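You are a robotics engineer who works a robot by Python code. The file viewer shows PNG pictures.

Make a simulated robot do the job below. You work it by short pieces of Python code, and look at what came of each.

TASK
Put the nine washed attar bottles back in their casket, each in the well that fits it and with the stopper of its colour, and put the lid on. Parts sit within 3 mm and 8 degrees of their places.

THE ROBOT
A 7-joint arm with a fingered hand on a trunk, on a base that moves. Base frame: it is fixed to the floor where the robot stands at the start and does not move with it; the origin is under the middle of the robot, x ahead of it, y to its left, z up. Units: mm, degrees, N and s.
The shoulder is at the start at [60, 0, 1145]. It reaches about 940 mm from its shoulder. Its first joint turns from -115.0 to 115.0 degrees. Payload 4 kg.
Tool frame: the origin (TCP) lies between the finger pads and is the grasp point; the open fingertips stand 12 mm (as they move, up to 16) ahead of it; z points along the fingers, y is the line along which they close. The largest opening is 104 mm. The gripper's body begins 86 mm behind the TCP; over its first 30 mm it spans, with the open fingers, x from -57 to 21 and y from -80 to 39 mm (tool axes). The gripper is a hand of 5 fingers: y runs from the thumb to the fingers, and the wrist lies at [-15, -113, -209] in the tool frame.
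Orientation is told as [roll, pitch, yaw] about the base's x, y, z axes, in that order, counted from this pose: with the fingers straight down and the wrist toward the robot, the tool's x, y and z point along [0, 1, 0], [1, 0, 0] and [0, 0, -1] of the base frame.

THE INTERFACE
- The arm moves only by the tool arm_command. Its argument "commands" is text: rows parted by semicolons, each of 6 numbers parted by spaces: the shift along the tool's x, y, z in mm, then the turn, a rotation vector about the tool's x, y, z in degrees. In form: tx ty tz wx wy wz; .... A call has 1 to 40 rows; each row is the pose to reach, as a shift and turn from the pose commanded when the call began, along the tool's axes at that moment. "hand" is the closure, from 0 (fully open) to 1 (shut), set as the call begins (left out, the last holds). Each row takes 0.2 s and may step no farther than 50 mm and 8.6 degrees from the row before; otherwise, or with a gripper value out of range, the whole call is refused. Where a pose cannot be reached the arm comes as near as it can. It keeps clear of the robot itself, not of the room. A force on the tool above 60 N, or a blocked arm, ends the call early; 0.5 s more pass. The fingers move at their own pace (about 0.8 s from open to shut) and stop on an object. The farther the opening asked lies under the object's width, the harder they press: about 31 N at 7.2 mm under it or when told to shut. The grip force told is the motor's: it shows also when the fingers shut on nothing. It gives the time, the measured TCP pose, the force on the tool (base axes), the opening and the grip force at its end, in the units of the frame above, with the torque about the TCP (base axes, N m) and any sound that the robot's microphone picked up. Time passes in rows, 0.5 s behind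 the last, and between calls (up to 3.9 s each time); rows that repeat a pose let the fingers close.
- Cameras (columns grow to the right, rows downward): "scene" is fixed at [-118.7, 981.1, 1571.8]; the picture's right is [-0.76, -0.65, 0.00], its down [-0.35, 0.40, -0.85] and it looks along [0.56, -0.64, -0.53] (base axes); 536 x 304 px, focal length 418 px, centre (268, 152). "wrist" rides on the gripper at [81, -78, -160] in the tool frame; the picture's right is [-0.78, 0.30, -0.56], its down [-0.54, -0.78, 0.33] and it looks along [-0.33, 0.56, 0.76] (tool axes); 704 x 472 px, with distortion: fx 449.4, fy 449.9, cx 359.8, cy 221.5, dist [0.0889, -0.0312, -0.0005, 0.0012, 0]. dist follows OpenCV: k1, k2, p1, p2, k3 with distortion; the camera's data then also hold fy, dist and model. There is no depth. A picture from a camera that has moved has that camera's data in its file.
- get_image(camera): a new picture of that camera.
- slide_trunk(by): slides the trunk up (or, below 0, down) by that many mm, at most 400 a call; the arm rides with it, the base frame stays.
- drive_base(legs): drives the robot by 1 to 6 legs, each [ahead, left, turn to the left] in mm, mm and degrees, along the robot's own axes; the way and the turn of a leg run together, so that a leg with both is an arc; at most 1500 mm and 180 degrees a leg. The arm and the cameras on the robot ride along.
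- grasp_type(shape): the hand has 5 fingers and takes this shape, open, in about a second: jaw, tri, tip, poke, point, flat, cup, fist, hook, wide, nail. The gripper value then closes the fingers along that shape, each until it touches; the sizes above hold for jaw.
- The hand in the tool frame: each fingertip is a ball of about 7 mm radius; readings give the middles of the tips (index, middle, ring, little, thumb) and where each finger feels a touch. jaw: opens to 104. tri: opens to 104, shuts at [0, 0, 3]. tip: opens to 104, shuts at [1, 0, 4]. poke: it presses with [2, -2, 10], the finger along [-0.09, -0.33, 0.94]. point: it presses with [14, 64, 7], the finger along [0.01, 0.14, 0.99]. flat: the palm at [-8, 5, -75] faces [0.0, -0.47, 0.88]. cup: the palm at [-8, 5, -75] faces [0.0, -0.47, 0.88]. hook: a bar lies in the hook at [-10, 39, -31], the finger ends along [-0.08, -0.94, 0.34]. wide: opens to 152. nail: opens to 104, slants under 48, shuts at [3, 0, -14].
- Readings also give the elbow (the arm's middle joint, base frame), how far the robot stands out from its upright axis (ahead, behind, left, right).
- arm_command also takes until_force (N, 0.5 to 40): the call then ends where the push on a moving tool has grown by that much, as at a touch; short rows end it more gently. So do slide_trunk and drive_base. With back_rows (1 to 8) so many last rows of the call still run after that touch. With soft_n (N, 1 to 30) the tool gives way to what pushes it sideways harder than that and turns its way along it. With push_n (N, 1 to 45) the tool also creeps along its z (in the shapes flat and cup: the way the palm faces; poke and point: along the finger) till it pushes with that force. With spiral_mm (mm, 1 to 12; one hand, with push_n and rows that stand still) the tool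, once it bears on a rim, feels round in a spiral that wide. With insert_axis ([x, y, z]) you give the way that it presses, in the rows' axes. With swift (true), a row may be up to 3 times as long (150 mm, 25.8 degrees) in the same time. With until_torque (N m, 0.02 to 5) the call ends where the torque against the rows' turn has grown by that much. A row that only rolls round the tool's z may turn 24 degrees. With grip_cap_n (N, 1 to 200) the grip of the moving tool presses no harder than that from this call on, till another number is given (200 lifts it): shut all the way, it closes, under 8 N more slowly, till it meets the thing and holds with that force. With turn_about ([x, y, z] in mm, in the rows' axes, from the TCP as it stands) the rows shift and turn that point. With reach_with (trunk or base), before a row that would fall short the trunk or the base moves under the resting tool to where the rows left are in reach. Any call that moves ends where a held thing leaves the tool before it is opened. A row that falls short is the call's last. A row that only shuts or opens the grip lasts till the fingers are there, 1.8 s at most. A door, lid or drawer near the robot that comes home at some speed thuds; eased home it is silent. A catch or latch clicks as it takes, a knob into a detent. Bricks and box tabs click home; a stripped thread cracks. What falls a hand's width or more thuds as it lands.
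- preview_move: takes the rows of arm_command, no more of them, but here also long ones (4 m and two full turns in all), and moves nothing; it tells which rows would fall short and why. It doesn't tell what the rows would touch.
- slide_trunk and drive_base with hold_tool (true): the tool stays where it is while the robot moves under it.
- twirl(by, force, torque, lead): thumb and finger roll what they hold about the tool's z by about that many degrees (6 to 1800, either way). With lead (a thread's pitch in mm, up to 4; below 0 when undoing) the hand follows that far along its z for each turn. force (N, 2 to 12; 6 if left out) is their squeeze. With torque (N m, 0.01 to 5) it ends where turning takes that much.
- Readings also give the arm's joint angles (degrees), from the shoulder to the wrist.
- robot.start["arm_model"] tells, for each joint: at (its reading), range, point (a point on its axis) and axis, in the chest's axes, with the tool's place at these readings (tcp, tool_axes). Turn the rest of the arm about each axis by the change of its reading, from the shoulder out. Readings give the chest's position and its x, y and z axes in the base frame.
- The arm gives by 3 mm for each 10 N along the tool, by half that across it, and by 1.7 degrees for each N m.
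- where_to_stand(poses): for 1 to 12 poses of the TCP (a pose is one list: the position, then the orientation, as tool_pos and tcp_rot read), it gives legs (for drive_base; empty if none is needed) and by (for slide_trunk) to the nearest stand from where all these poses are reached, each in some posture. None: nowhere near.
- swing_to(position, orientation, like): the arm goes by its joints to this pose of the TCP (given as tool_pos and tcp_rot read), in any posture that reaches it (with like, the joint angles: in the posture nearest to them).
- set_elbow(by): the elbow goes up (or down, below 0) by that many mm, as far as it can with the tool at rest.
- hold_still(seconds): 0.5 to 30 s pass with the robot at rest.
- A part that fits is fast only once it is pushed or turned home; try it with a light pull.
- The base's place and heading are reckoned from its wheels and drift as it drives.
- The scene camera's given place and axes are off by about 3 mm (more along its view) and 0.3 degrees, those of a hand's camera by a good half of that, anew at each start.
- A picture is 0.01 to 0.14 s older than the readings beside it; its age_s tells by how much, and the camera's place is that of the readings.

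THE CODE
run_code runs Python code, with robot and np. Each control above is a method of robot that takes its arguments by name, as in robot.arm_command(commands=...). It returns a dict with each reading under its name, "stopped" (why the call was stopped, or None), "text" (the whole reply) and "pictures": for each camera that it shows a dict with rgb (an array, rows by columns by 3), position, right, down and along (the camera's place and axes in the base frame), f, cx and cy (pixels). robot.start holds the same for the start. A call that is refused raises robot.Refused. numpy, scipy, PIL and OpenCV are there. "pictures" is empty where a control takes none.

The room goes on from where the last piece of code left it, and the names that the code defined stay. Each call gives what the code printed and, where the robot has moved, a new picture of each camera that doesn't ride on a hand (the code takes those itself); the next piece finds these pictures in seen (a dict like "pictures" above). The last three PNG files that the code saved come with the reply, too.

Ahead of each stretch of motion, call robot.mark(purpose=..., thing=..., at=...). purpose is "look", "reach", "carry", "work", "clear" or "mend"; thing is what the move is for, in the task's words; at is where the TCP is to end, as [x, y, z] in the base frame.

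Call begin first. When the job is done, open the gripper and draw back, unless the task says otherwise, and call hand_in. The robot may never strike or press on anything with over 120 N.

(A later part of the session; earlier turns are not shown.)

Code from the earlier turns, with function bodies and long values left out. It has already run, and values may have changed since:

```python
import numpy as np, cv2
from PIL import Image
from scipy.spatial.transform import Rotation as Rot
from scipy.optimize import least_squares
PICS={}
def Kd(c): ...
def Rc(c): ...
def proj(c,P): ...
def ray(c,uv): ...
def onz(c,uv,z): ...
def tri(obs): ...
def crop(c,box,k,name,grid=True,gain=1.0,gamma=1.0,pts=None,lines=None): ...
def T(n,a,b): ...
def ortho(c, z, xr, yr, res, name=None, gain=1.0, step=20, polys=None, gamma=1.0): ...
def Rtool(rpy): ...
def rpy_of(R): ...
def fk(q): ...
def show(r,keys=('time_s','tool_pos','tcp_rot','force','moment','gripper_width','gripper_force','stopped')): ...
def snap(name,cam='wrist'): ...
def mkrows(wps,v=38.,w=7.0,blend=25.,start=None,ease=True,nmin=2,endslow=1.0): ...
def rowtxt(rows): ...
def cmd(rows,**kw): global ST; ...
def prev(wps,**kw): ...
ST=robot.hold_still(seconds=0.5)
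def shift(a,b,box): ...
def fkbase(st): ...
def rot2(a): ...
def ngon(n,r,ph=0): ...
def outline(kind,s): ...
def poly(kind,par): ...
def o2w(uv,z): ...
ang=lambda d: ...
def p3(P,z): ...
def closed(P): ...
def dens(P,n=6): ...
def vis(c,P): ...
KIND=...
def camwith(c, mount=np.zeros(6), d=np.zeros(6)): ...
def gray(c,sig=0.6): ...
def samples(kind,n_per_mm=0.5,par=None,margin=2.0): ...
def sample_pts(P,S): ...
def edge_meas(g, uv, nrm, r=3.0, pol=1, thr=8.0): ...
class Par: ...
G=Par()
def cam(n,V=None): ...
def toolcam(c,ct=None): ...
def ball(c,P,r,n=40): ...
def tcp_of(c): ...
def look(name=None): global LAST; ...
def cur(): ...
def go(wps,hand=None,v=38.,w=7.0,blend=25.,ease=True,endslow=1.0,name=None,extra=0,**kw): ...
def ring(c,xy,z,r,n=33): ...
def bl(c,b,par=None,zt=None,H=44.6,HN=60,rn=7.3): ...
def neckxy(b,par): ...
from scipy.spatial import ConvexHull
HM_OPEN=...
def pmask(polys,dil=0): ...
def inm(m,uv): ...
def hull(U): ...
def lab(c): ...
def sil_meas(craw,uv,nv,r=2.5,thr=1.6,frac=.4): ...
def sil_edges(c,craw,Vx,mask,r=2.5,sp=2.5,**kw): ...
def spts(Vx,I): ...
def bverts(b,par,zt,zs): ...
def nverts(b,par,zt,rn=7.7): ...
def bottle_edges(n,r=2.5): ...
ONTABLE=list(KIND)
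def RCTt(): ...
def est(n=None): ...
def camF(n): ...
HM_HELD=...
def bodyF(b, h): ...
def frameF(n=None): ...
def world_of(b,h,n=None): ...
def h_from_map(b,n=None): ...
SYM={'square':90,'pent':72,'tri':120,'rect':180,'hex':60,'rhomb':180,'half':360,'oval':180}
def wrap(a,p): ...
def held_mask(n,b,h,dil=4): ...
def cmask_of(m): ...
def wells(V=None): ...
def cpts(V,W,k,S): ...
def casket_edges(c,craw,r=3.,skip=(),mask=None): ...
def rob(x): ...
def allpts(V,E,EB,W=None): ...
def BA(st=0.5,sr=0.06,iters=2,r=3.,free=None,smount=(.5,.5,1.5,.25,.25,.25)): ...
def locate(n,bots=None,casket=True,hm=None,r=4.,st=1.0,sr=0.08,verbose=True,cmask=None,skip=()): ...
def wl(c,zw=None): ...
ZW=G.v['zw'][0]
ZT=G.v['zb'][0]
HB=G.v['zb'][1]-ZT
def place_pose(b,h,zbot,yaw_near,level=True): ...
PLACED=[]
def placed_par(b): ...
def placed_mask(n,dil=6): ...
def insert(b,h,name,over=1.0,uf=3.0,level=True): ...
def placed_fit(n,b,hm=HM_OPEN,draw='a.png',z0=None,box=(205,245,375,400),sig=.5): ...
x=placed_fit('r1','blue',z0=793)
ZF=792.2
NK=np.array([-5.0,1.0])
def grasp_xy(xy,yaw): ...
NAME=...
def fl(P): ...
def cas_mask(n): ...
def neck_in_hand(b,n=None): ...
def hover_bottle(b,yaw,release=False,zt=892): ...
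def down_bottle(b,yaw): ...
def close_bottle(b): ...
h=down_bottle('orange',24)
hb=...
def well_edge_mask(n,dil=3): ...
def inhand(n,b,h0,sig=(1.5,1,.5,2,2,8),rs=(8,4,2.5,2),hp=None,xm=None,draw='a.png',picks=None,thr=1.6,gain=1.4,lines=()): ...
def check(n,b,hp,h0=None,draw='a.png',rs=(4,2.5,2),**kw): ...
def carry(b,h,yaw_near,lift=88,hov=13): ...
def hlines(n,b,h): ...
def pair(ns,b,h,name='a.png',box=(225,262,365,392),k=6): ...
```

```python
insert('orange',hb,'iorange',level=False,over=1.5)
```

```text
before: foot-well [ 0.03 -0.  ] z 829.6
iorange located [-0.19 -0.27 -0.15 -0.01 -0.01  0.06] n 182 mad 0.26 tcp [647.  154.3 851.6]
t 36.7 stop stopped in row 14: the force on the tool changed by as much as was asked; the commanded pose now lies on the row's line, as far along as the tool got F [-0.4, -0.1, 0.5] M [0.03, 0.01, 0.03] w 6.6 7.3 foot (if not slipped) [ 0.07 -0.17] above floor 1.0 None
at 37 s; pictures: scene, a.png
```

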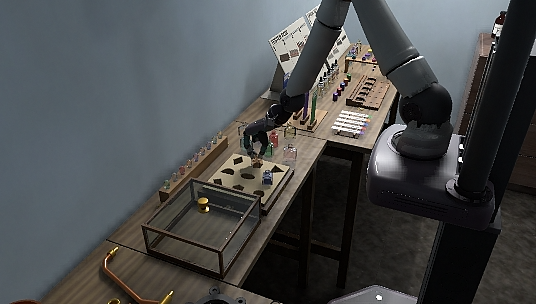

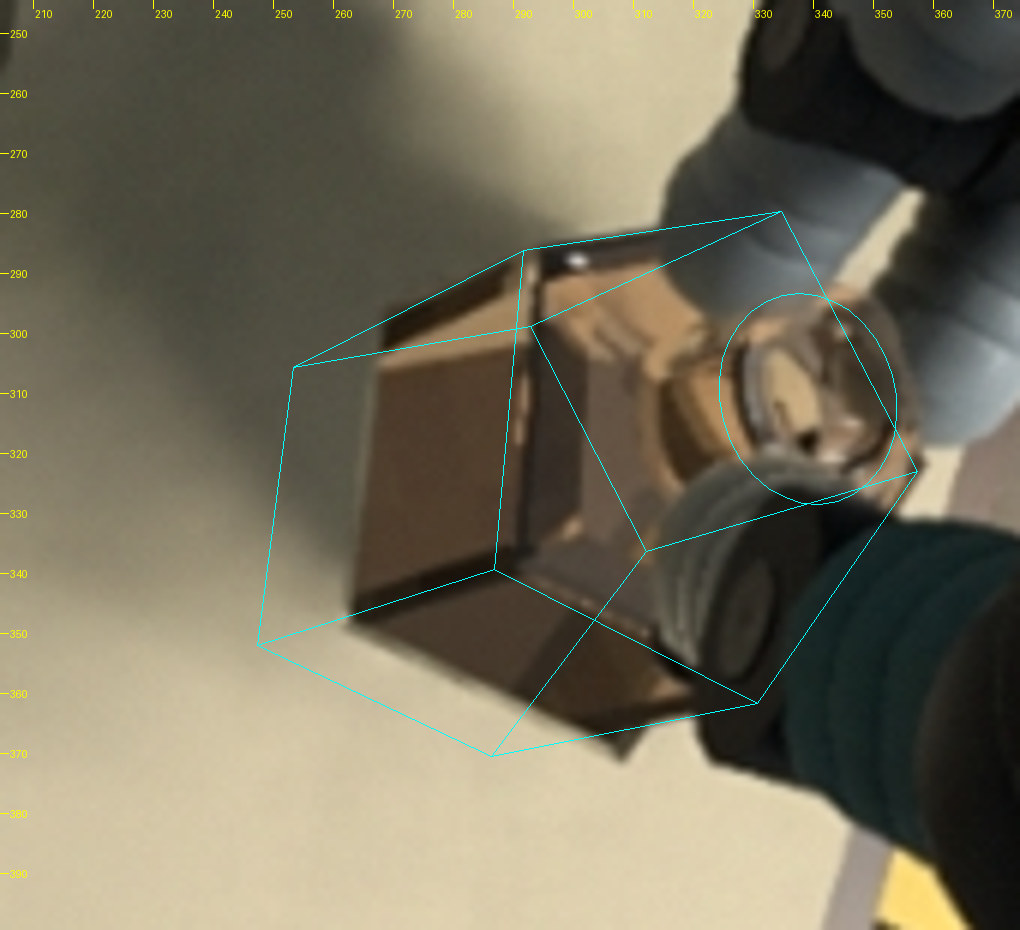

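```python
PF={'blue':x}
def release(b,draw='c.png'):
    P,R=est(); robot.mark(purpose='clear',thing=NAME[b],at=fl(P+[0,0,35]))
    cmd(np.zeros((1,6)),hand=0.66); n=look('r'+b); PLACED.append(b)
    locate(n,[],cmask=cas_mask(n),skip=[KIND[x] for x in PLACED])
    PF[b]=placed_fit(n,b,draw=draw)
def pick(b,yaw):
    hover_bottle(b,yaw); h=down_bottle(b,yaw)
    if np.abs(h[:2]-NK).max()<1.8 and abs(h[2]-1.7)<1.5: return close_bottle(b)
    print('not closed')
NK=np.array([-4.2,1.2])
release('orange')
hb=pick('pink',21)
```

```text
rorange located [-0.23 -0.35  0.02 -0.01 -0.    0.06] n 184 mad 0.25 tcp [646.9 154.1 851.7]
rorange orange in well: dx,dy,dyaw,foot z [-2.3000e-01  6.0000e-02  2.5000e-01  7.9235e+02] 44
hpink rows 8 t 40.7 est [614.2  19.9 861.5] [ 0.06 -0.3  21.1 ] err [-0.4 -1.7 -1.5] read [614.3, 20.6, 861.6] F [-1.0, 0.0, -0.5] w 35.3 0.1 stop None
hpink located [-0.07  0.12 -0.13  0.03  0.03 -0.02] n 251 mad 0.39 tcp [614.1  20.  861.3]
neck in hand [ -3.14   2.45 -18.55]
gpink rows 4 t 41.9 est [615.5  22.3 842.9] [-0.09  0.25 21.15] err [0.8 0.6 1.8] read [615.8, 23.0, 842.7] F [0.9, -0.2, -0.1] w 35.3 0.1 stop None
gpink located [ 0.02  0.28 -0.62 -0.02  0.04 -0.03] n 240 mad 0.37 tcp [615.5  22.7 842.2]
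neck in hand [-5.3   0.54  0.53]
w 4.6 5.3 [[6.3, 7.0, 4.7], [-4.0, 4.6, 5.3], None, None, [-0.6, -7.4, 2.5]] [[9.0, 9.8, 4.2], [-8.9, 8.3, 5.2], [-24.7, -7.0, -56.9], [-36.4, -8.1, -63.0], [0.0, -14.0, 2.9]]
cpink pink in hand [-2.03  2.01 -0.   -1.32 -0.24  3.98] n 48 mad 0.22
at 44 s; pictures: scene, c.png, a.png, b.png
```

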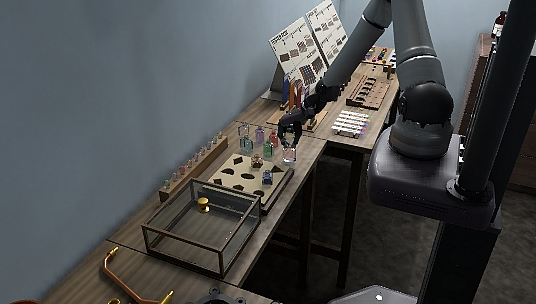

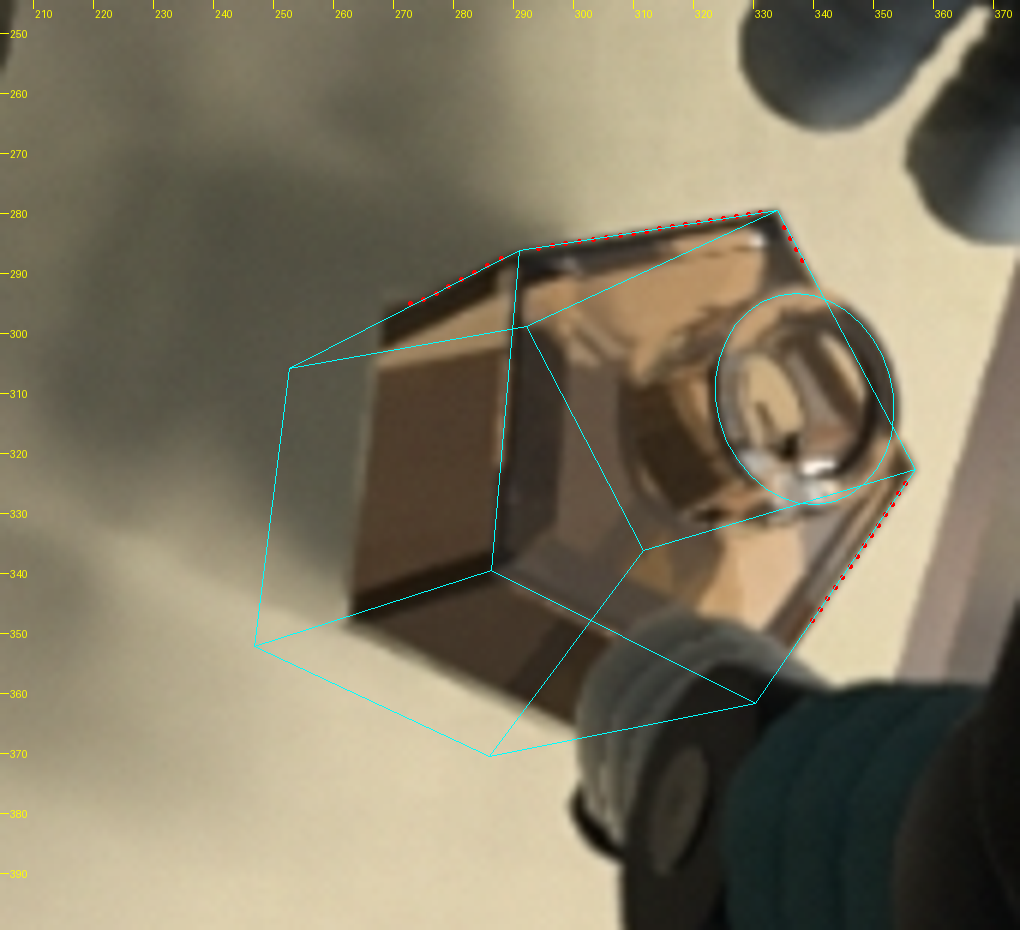

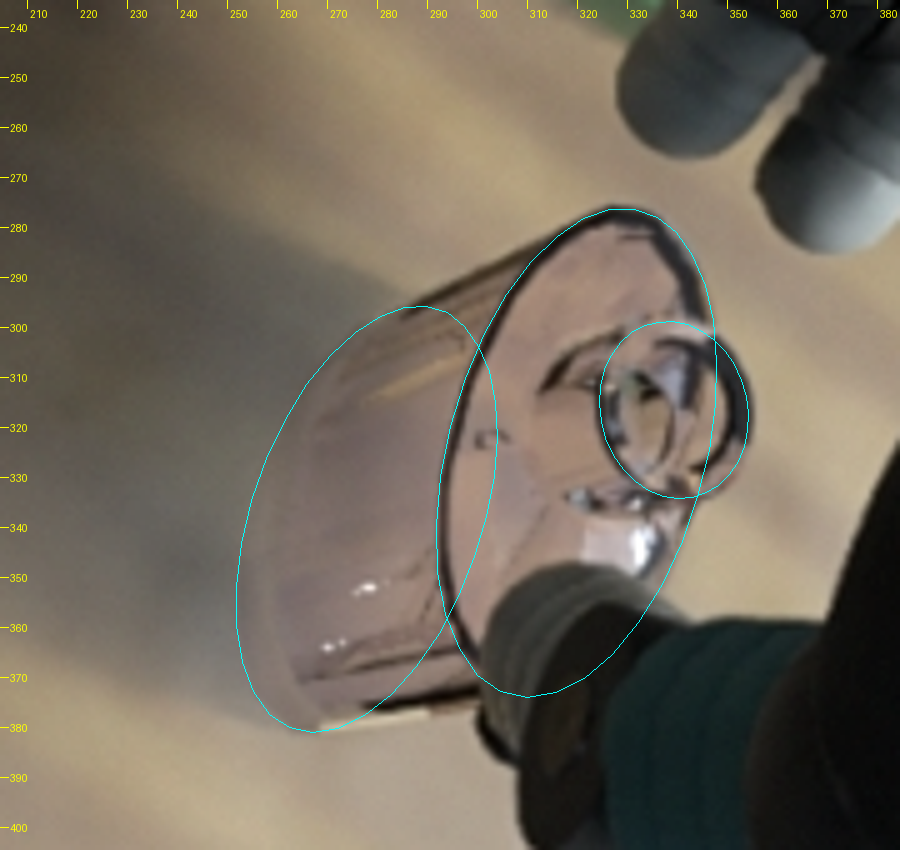

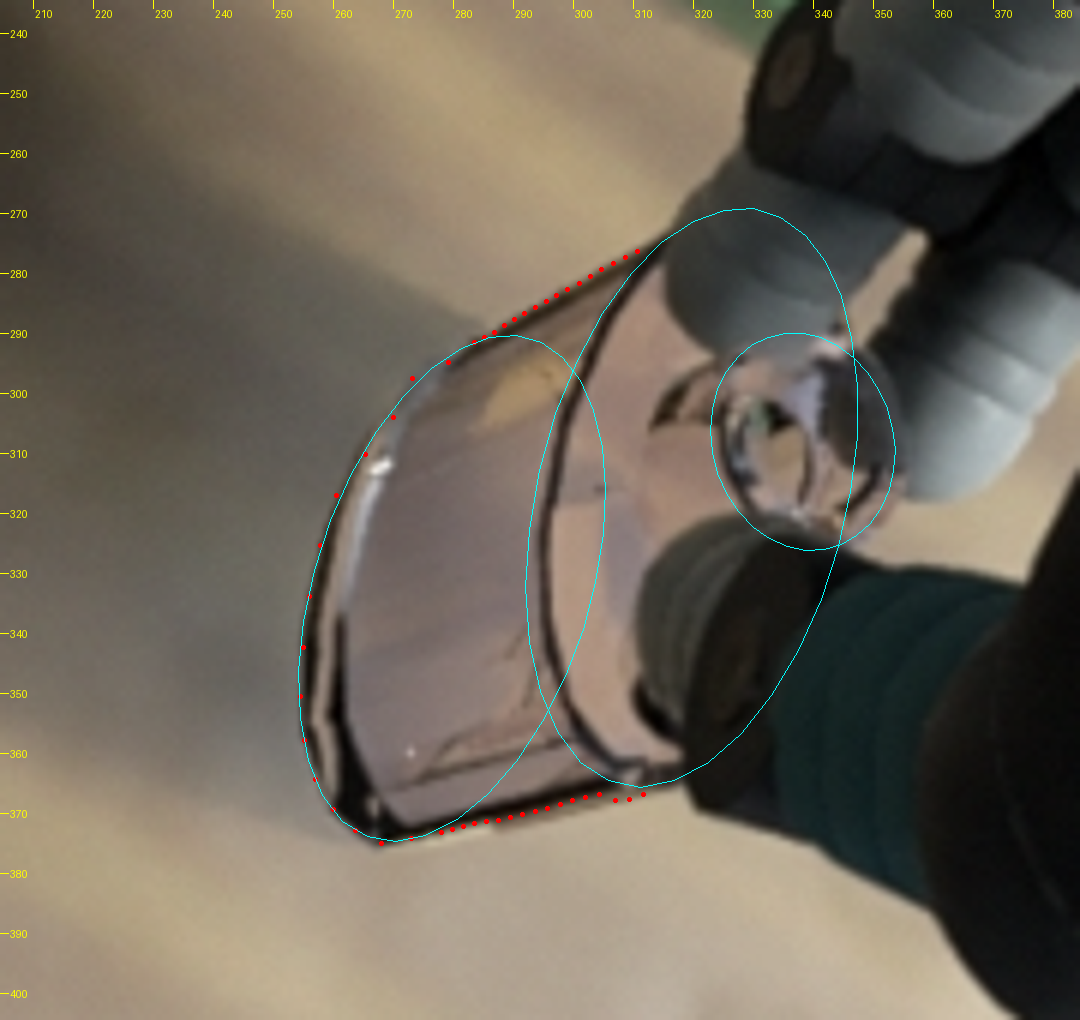

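```python
def top_edges(c,craw,Vx,mask,r=2.5,sp=2.):
    U=proj(c,Vx); k=len(Vx)//2; hs=set(); h=ConvexHull(U).vertices
    for a,b in zip(h,np.roll(h,-1)): hs.add((min(a,b),max(a,b)))
    ctr=U[k:].mean(0); I=[];NV=[]
    for a in range(k,2*k):
        b=k+(a+1-k)%k
        if (min(a,b),max(a,b)) in hs: continue
        d=U[b]-U[a]; L=np.linalg.norm(d); nv=np.array([d[1],-d[0]])/L
        if nv@(U[a]-ctr)<0: nv=-nv
        for s in ([.3,.8] if L<12 else np.linspace(6/L,1-6/L,max(2,int((L-12)/sp)))): I.append((a,b,s)); NV.append(nv)
    I=np.array(I); NV=np.array(NV); uv=proj(c,spts(Vx,I))
    e,ok,bb,_=edge_meas(gray(craw),uv,NV,r,1,5); ok&=~inm(mask,uv)
    return I[ok],e[ok]+.4*NV[ok],NV[ok]
def inhand(n,b,h0,sig=(2,1.5,.4,2,2,8),rs=(8,4,2.5,2),hp=None,xm=None,draw='a.png',picks=None,thr=1.6,gain=1.4,lines=(),top=True):
    c=camF(n); m0=m=pmask([HM_HELD],2); h=np.array(h0,float); hp=h.copy() if hp is None else np.array(hp,float)
    if xm is not None: m=np.maximum(m,xm)
    pk=None
    if picks is not None:
        picks=np.array(picks,float); U=proj(c,bodyF(b,h)); idx=[np.argmin(np.linalg.norm(U-q,axis=1)) for q in picks]
        pk=lambda x:(proj(c,bodyF(b,x)[idx])-picks).ravel()/.6
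        h=least_squares(lambda x:np.r_[pk(x),(x-hp)/sig],h).x
    for r in rs:
        I,e,nv=sil_edges(c,PICS[n],bodyF(b,h),m,r,sp=2.,thr=thr,frac=.5 if r>3 else .4)
        if top and r<4:
            I2,e2,nv2=top_edges(c,PICS[n],bodyF(b,h),m0,r+.5); I=np.r_[I,I2]; e=np.r_[e,e2]; nv=np.r_[nv,nv2]
        def f(x,det=False):
            y=((proj(c,spts(bodyF(b,x),I))-e)*nv).sum(1)
            if det: return y
            return np.r_[rob(y/(.6 if r<3 else 1.5))*.6,(x-hp)/np.array(sig),pk(x) if pk else []]
        h=least_squares(f,h).x
    if draw: crop(PICS[n],(205,235,385,405),6,draw,gain=gain,lines=hlines(n,b,h)+list(lines),pts=e if len(rs) else None)
    if len(rs): print(n,b,'in hand',h.round(2),'n',len(e),'mad',round(np.median(np.abs(f(h,True)))*1.48,2))
    return h
NK=np.array([-3.0,1.5])
hp=h_from_map('pink','cpink'); hp[:2]=NK; hp[2]+=.2
hb=inhand('cpink','pink',hb,hp=hp,rs=(3,2.5,2),draw='b.png')
hp=h_from_map('orange','corange'); hp[:2]=NK; hp[2]+=.2
_=inhand('corange','orange',[-2.99,1.78,1.54,-0.57,0.12,0.73],hp=hp,rs=(3,2.5,2),draw='a.png')
print(world_of('pink',hb,'cpink')[0],world_of('orange',_,'iorange')[0]-[*wells()['pent'][:2],ZF])
```

```text
cpink pink in hand [-1.32  1.78  0.19 -1.04  0.64  4.1 ] n 68 mad 0.25
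corange orange in hand [-2.66  1.37  1.68 -0.1   0.51  0.71] n 98 mad 0.16
[613.08655128  22.01052426 782.96094889] [-0.02070748 -0.09708826  1.10705008]
at 44 s; pictures: b.png, a.png
```

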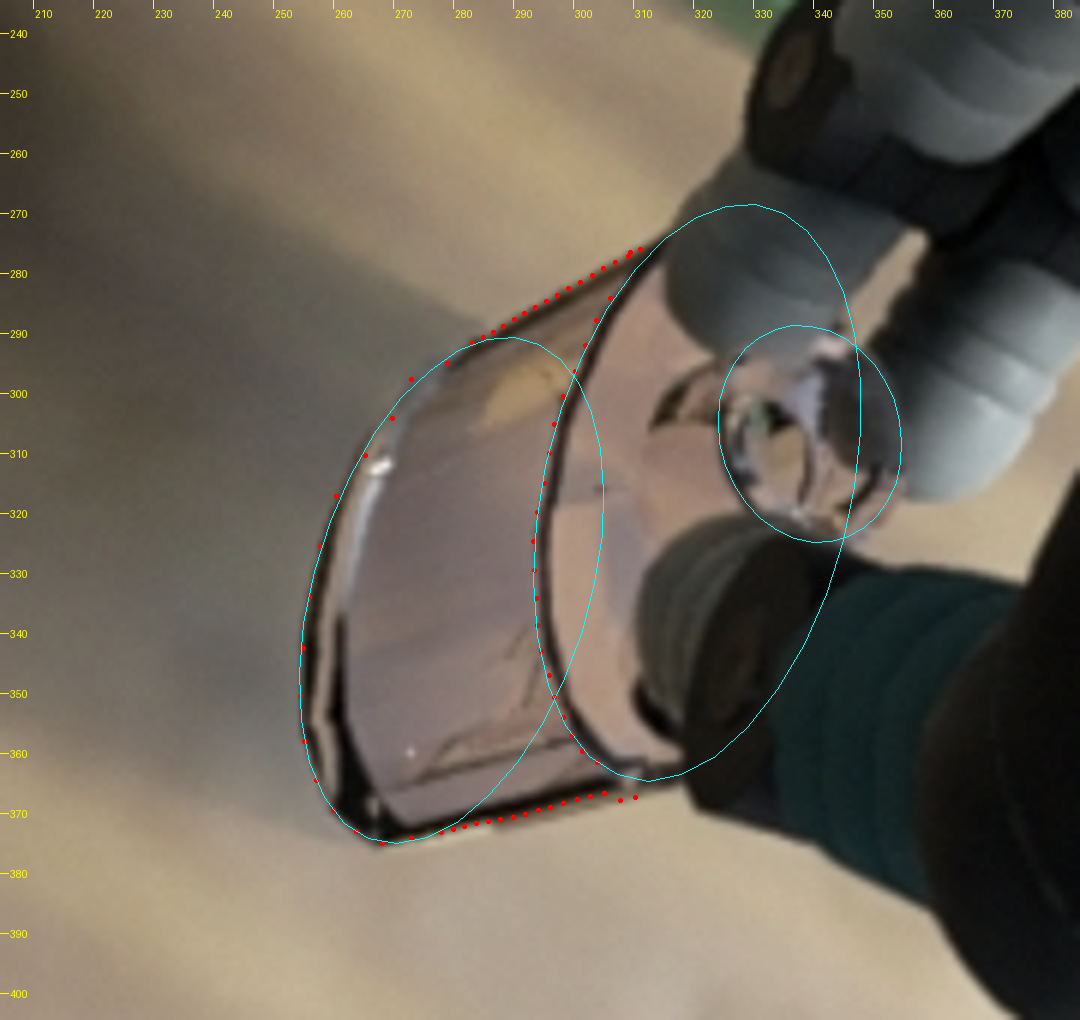

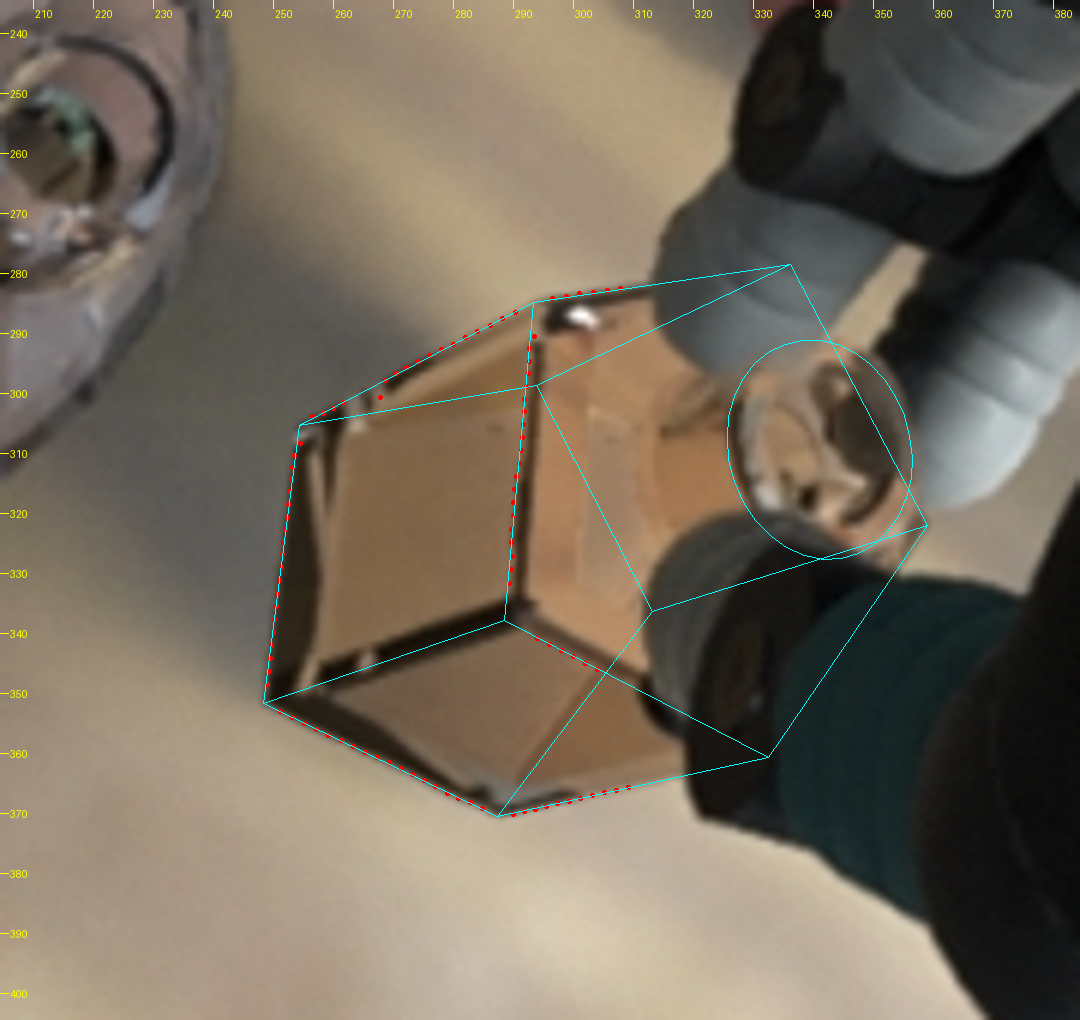

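```python
def check(n,b,hp,draw='a.png'):
    m=np.maximum(held_mask(n,b,hp,7),placed_mask(n))
    e=locate(n,[],cmask=cmask_of(m),hm=HM_HELD,skip=[KIND[x] for x in PLACED]); W=wells()[KIND[b]]
    h=inhand(n,b,hp,hp=hp,rs=(2.5,2),sig=(.7,.7,.3,1.,1.,1.5),draw=None,xm=well_edge_mask(n))
    for hh,s in ((hp,'as gripped'),(h,'as seen')):
        bot,N,Rb=world_of(b,hh,n); eu=Rot.from_matrix(Rb).as_euler('xyz',degrees=True)
        print(s,'foot-well',(bot[:2]-W[:2]).round(2),'foot z',bot[2].round(1),'tilt',eu[:2].round(1),'dyaw',round(wrap(eu[2]-W[2],SYM.get(KIND[b],1)),1))
    pair(['c'+b,n],b,hp,draw)
    return h
def close_bottle(b):
    cmd(np.zeros((1,6)),hand=1.0,grip_cap_n=7.5); n=look('c'+b); G.v['d'+n]=G.v['dg'+b].copy()
    print('w',ST['gripper_width'],ST['gripper_force'],ST.get('touch'))
    h0=h_from_map(b,n); h0[:2]=NK; h0[2]+=.2
    return inhand(n,b,h0,rs=(7,4,3,2.5,2),draw='b.png')
hb2=carry('pink',hb,14)
```

```text
opink rows 12 t 46.5 est [624.8 219.3 888.3] [ 0.05 -0.3  13.21] err [-0.5 -0.3  0.8] read [626.3, 219.4, 888.4] F [0.4, 0.3, -1.4] w 5.4 7.4 stop None
opink located [ 1.33  0.56 -0.46  0.   -0.02 -0.04] n 178 mad 0.16 tcp [626.1 219.8 887.9]
opink pink in hand [-0.98  1.82  0.26 -1.51  1.59  7.71] n 61 mad 0.22
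as gripped foot-well [1.14 0.41] foot z 828.1 tilt [-1.   0.4] dyaw -0.0
as seen foot-well [ 0.6  -0.17] foot z 828.2 tilt [-1.3  1.5] dyaw 3.6
at 46 s; pictures: scene, a.png
```

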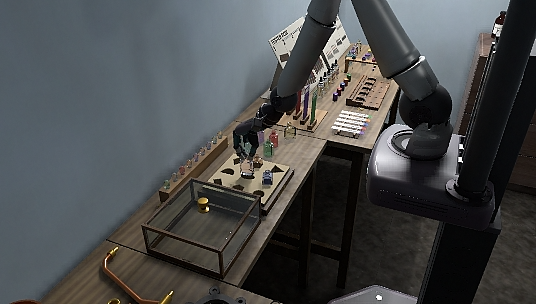

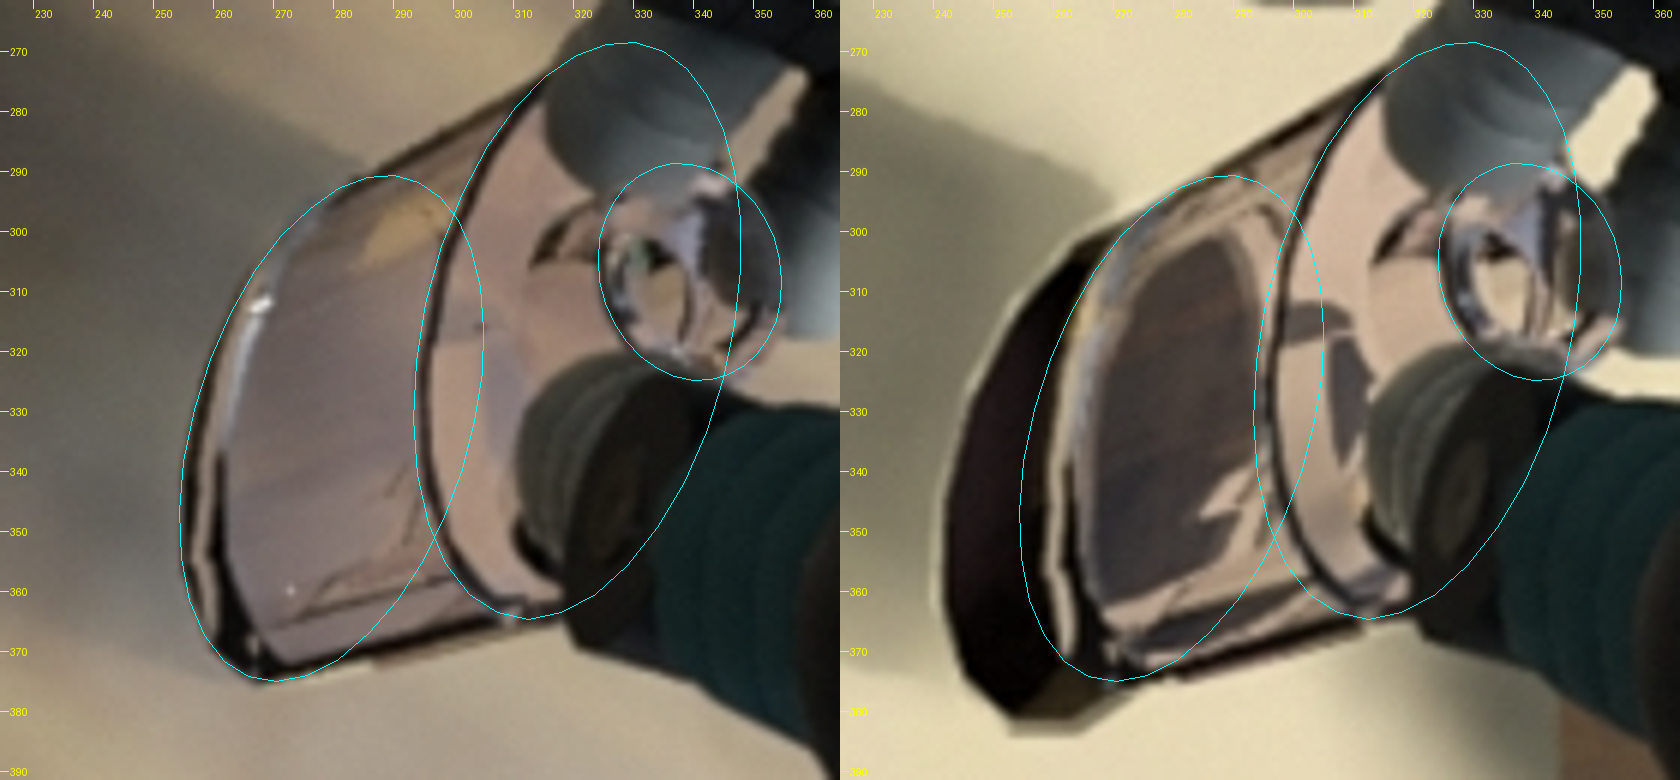

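```python
insert('pink',.3*hb+.7*hb2,'ipink',level=False,over=1.5)
```

```text
before: foot-well [0.76 0.  ] z 828.2
ipink located [ 0.74  0.42 -0.18 -0.01 -0.01 -0.  ] n 163 mad 0.17 tcp [625.  219.8 852. ]
t 49.9 stop stopped in row 13: the force on the tool changed by as much as was asked; the commanded pose now lies on the row's line, as far along as the tool got F [0.1, -0.8, 1.3] M [-0.01, 0.05, -0.05] w 5.1 6.1 foot (if not slipped) [-0.97 -0.24] above floor 0.1 None
at 50 s; pictures: scene, a.png
```

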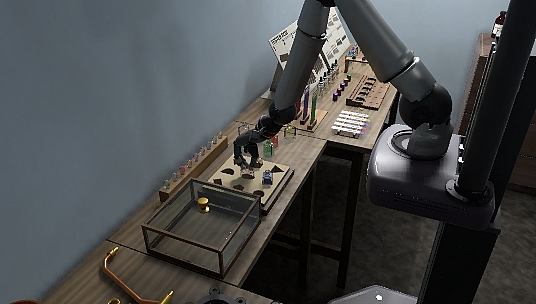

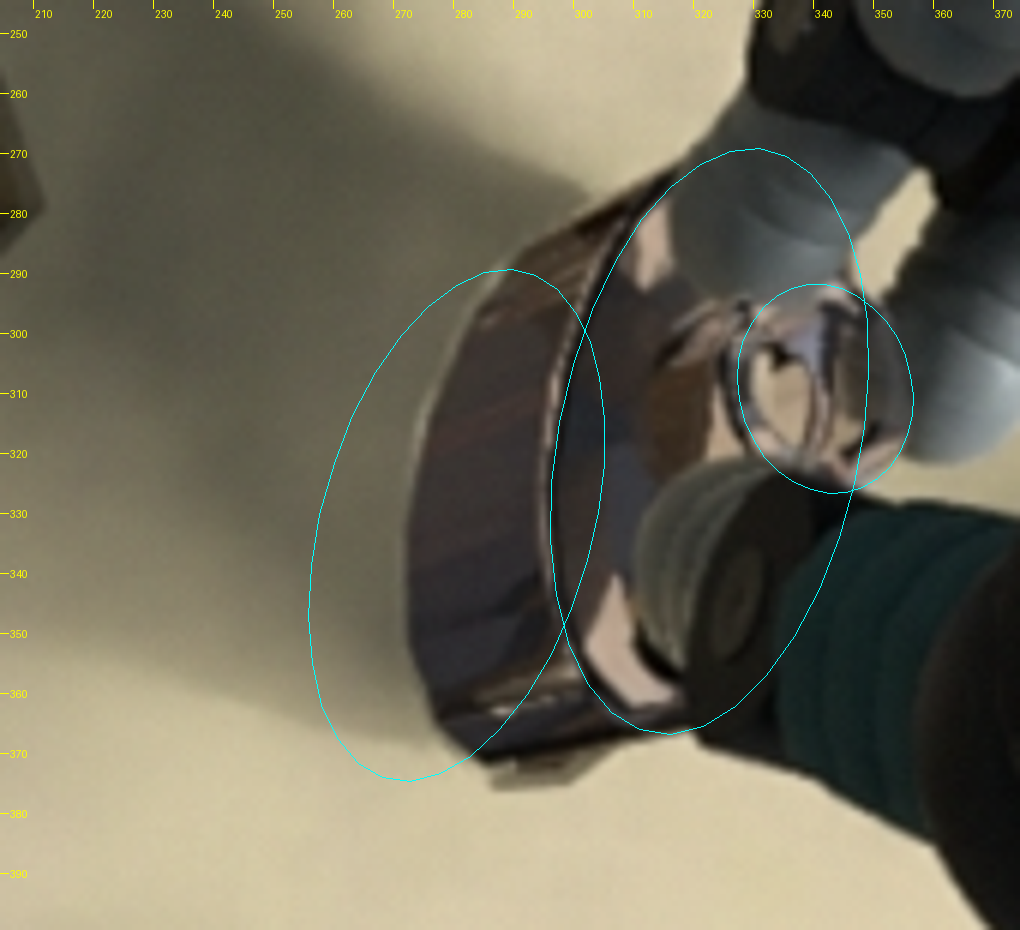

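```python
def down_bottle(b,yaw):
    xy=grasp_xy(neckxy(b,G.v['B'+b]),yaw)
    go([([*xy,ZT+57.6],yaw)],name='g'+b,v=14)
    locate('g'+b,ONTABLE,cmask=cas_mask('g'+b),skip=[KIND[x] for x in PLACED])
    h=neck_in_hand(b); print('neck in hand',h)
    crop(PICS['g'+b],(205,235,385,405),4,'a.png',gain=1.3,lines=bl(cam('g'+b),b,H=HB))
    return h
def pick(b,yaw):
    hover_bottle(b,yaw); h=down_bottle(b,yaw)
    if abs(h[0]-NK[0])<2.5 and abs(h[1]-NK[1])<2 and abs(h[2]-1.9)<1.8: return close_bottle(b)
    print('not closed')
release('pink')
hb=pick('green',14)
```

```text
rpink located [ 0.65  0.46 -0.22 -0.02 -0.01 -0.  ] n 164 mad 0.15 tcp [625.  220.  851.8]
rpink pink in well: dx,dy,dyaw,foot z [-2.1000e-01 -2.8000e-01  1.7900e+00  7.9238e+02] 18
hgreen rows 9 t 53.6 est [688.9  44.  862.7] [ 0.09 -0.17 14.  ] err [-1.3 -0.4 -0.3] read [689.1, 45.6, 862.0] F [-0.3, 0.3, 1.1] w 36.8 0.0 stop None
hgreen located [ 0.46  0.39 -0.24  0.01  0.01 -0.08] n 226 mad 0.25 tcp [689.3  44.4 862.4]
neck in hand [ -2.15   1.2  -19.66]
ggreen rows 4 t 54.9 est [689.7  44.8 841. ] [ 0.13 -0.12 13.97] err [-0.5  0.4  0.6] read [690.3, 44.5, 842.1] F [-0.1, 0.5, -0.1] w 36.8 0.0 stop None
ggreen located [ 0.59 -0.63  0.19  0.01 -0.03 -0.02] n 220 mad 0.24 tcp [690.3  44.1 841.2]
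neck in hand [-3.    1.79  1.55]
w 5.8 5.4 [[6.5, 8.6, 6.0], [-3.8, 3.3, 3.2], None, None, [3.0, -10.0, 5.3]]
cgreen green in hand [-1.04  3.72  0.84 -0.45  0.45 33.1 ] n 101 mad 0.25
at 57 s; pictures: scene, c.png, a.png, b.png
```

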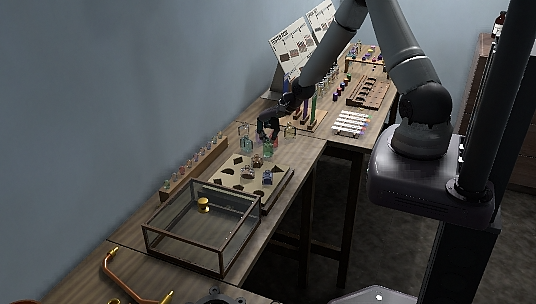

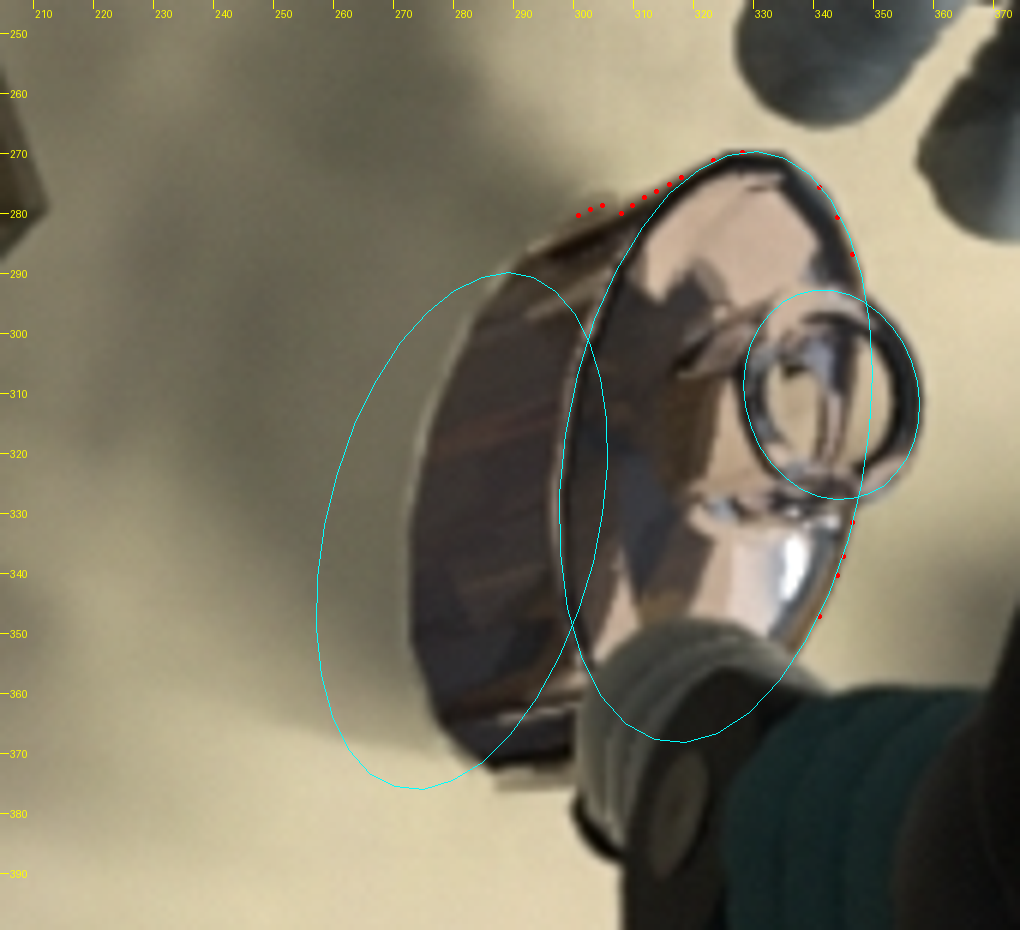

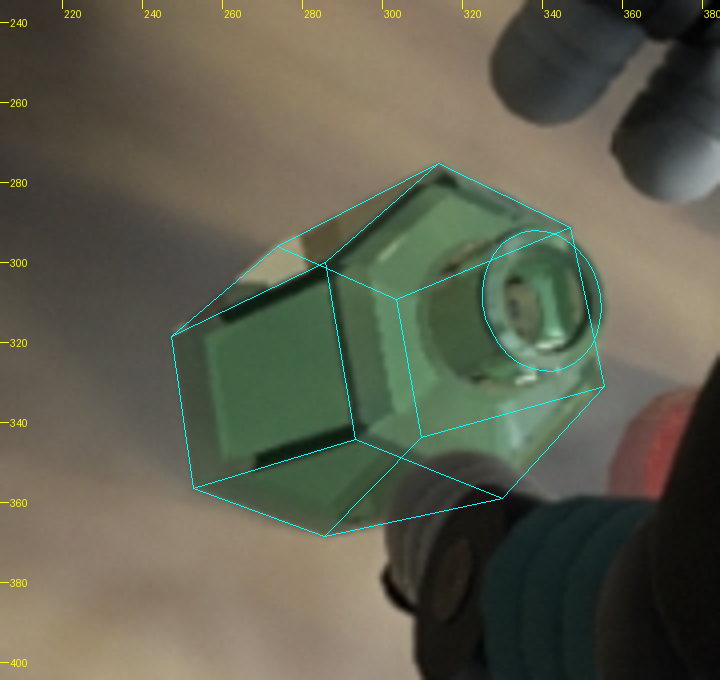

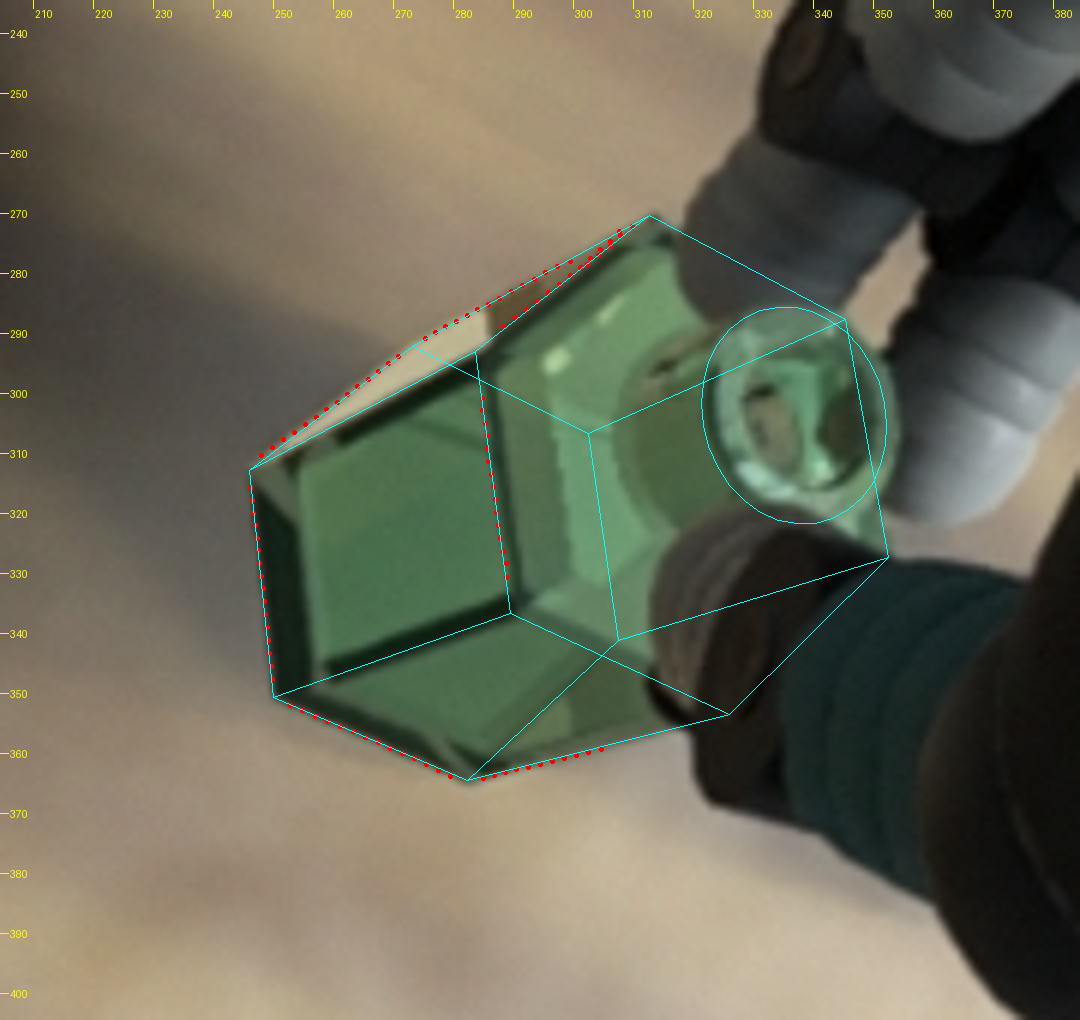

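```python
def close_fit(b,h=None,**kw):
    n='c'+b; h0=h_from_map(b,n); h0[:2]=NK; h0[2]+=.1
    return inhand(n,b,h0 if h is None else h,hp=h0,sig=(2,1.5,.15,2,2,8),rs=(7,4,3,2.5,2) if h is None else (3,2.5,2),draw='b.png',**kw)
def close_bottle(b):
    cmd(np.zeros((1,6)),hand=1.0,grip_cap_n=7.5); n=look('c'+b); G.v['d'+n]=G.v['dg'+b].copy()
    print('w',ST['gripper_width'],ST['gripper_force'],ST.get('touch'))
    return close_fit(b)
print(est('ggreen')[0],est('cgreen')[0])
hb=close_fit('green',hb)
hb2=carry('green',hb,21)
```

```text
[690.34491969  44.11918851 841.22026648] [689.51076784  43.68659259 842.260841  ]
cgreen green in hand [-0.97  3.65  0.63 -0.43  0.47 33.16] n 100 mad 0.27
ogreen rows 13 t 59.9 est [606.4 283.6 888. ] [-0.22  0.44 24.09] err [0.7 1.1 0.9] read [606.7, 285.3, 886.5] F [-0.4, 0.3, 0.1] w 3.9 8.0 stop None
ogreen located [ 0.42  0.93 -0.97 -0.02  0.03  0.01] n 91 mad 0.1 tcp [606.8 284.6 887. ]
ogreen green in hand [-0.86  4.22  0.6  -2.81  1.79 32.33] n 79 mad 0.24
as gripped foot-well [0.8  1.81] foot z 827.7 tilt [-0.   1.1] dyaw -0.0
as seen foot-well [ 0.42 -0.47] foot z 827.7 tilt [-1.3  3.5] dyaw -0.9
at 60 s; pictures: scene, b.png, a.png
```

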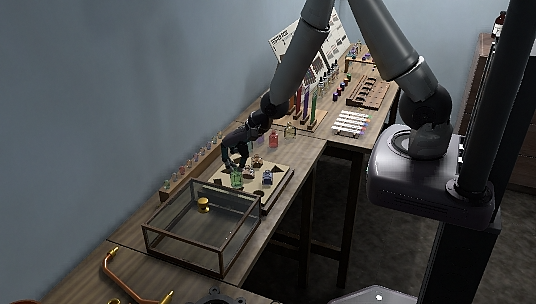

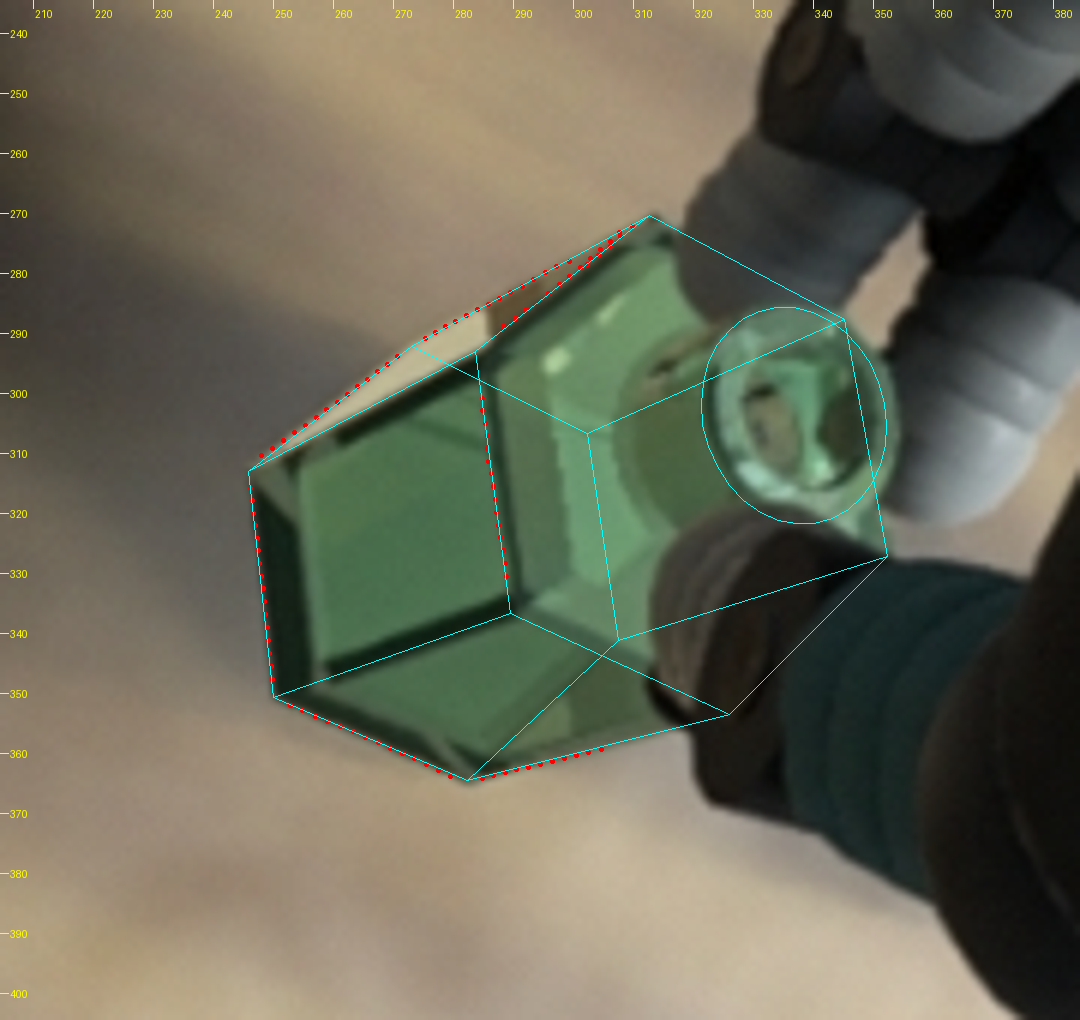

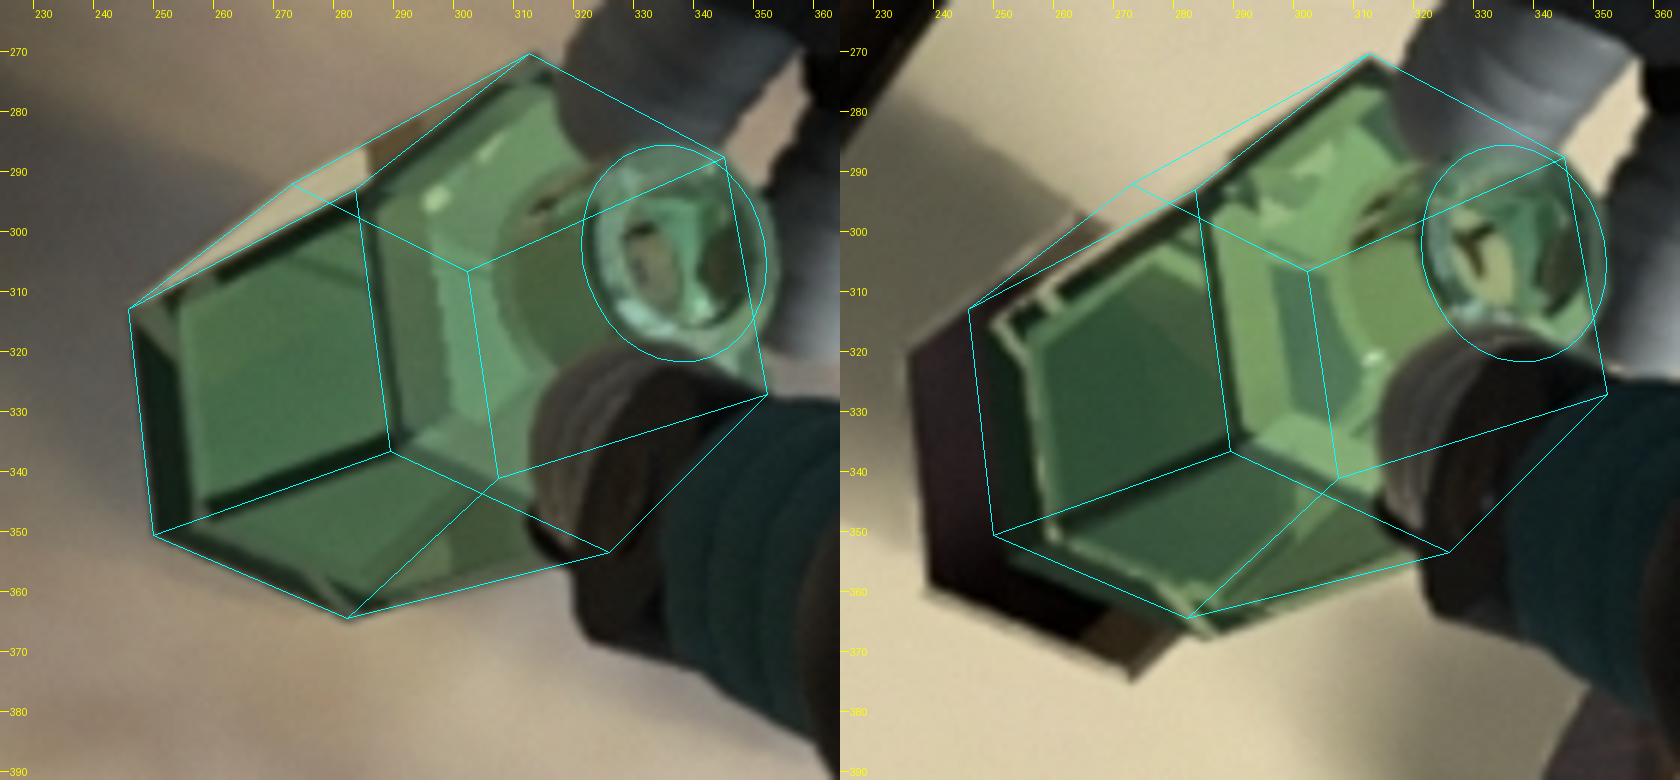

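```python
def same_pose(n,ref):
    G.v['d'+n]=np.zeros(6); a=cam(ref); b=cam(n)
    G.v['d'+n]=np.r_[a['position']-b['position'],np.degrees(Rot.from_matrix(Rc(a)@Rc(b).T).as_rotvec())]
def close_bottle(b):
    cmd(np.zeros((1,6)),hand=1.0,grip_cap_n=7.5); n=look('c'+b); same_pose(n,'g'+b)
    print('w',ST['gripper_width'],ST['gripper_force'],ST.get('touch'))
    return close_fit(b)
same_pose('cgreen','ggreen'); hb=close_fit('green',hb)
hp=hb2.copy(); hp[2]=hb[2]
hb2=inhand('ogreen','green',hp,hp=hp,rs=(2.5,2,2),sig=(1,1,.2,2,2,3),draw='a.png',xm=well_edge_mask('ogreen'),picks=[(312.3,271),(285,368.3),(252,355.5)])
bot,N,Rb=world_of('green',hb2); print(bot-[*wells()['hex'][:2],ZW+1],Rot.from_matrix(Rb).as_euler('xyz',degrees=True)); print(ST.get('touch'),ST['fingertips'])
```

```text
cgreen green in hand [-1.39  3.99  1.66 -0.5   0.32 32.98] n 99 mad 0.21
ogreen green in hand [-1.05  4.78  1.62 -3.15  1.93 32.25] n 87 mad 0.34
[ 0.02518831 -0.40740355 14.04529577] [-1.55909554  3.79567772 56.32954964]
[[7.6, 7.0, 4.8], [-3.4, 3.6, 3.4], None, None, [2.3, -6.3, 3.6]] [[8.4, 12.5, 4.8], [-8.5, 5.2, 3.3], [-24.6, -4.6, -65.9], [-38.2, -5.5, -69.8], [0.4, -11.7, 3.4]]
at 60 s; pictures: b.png, a.png
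```

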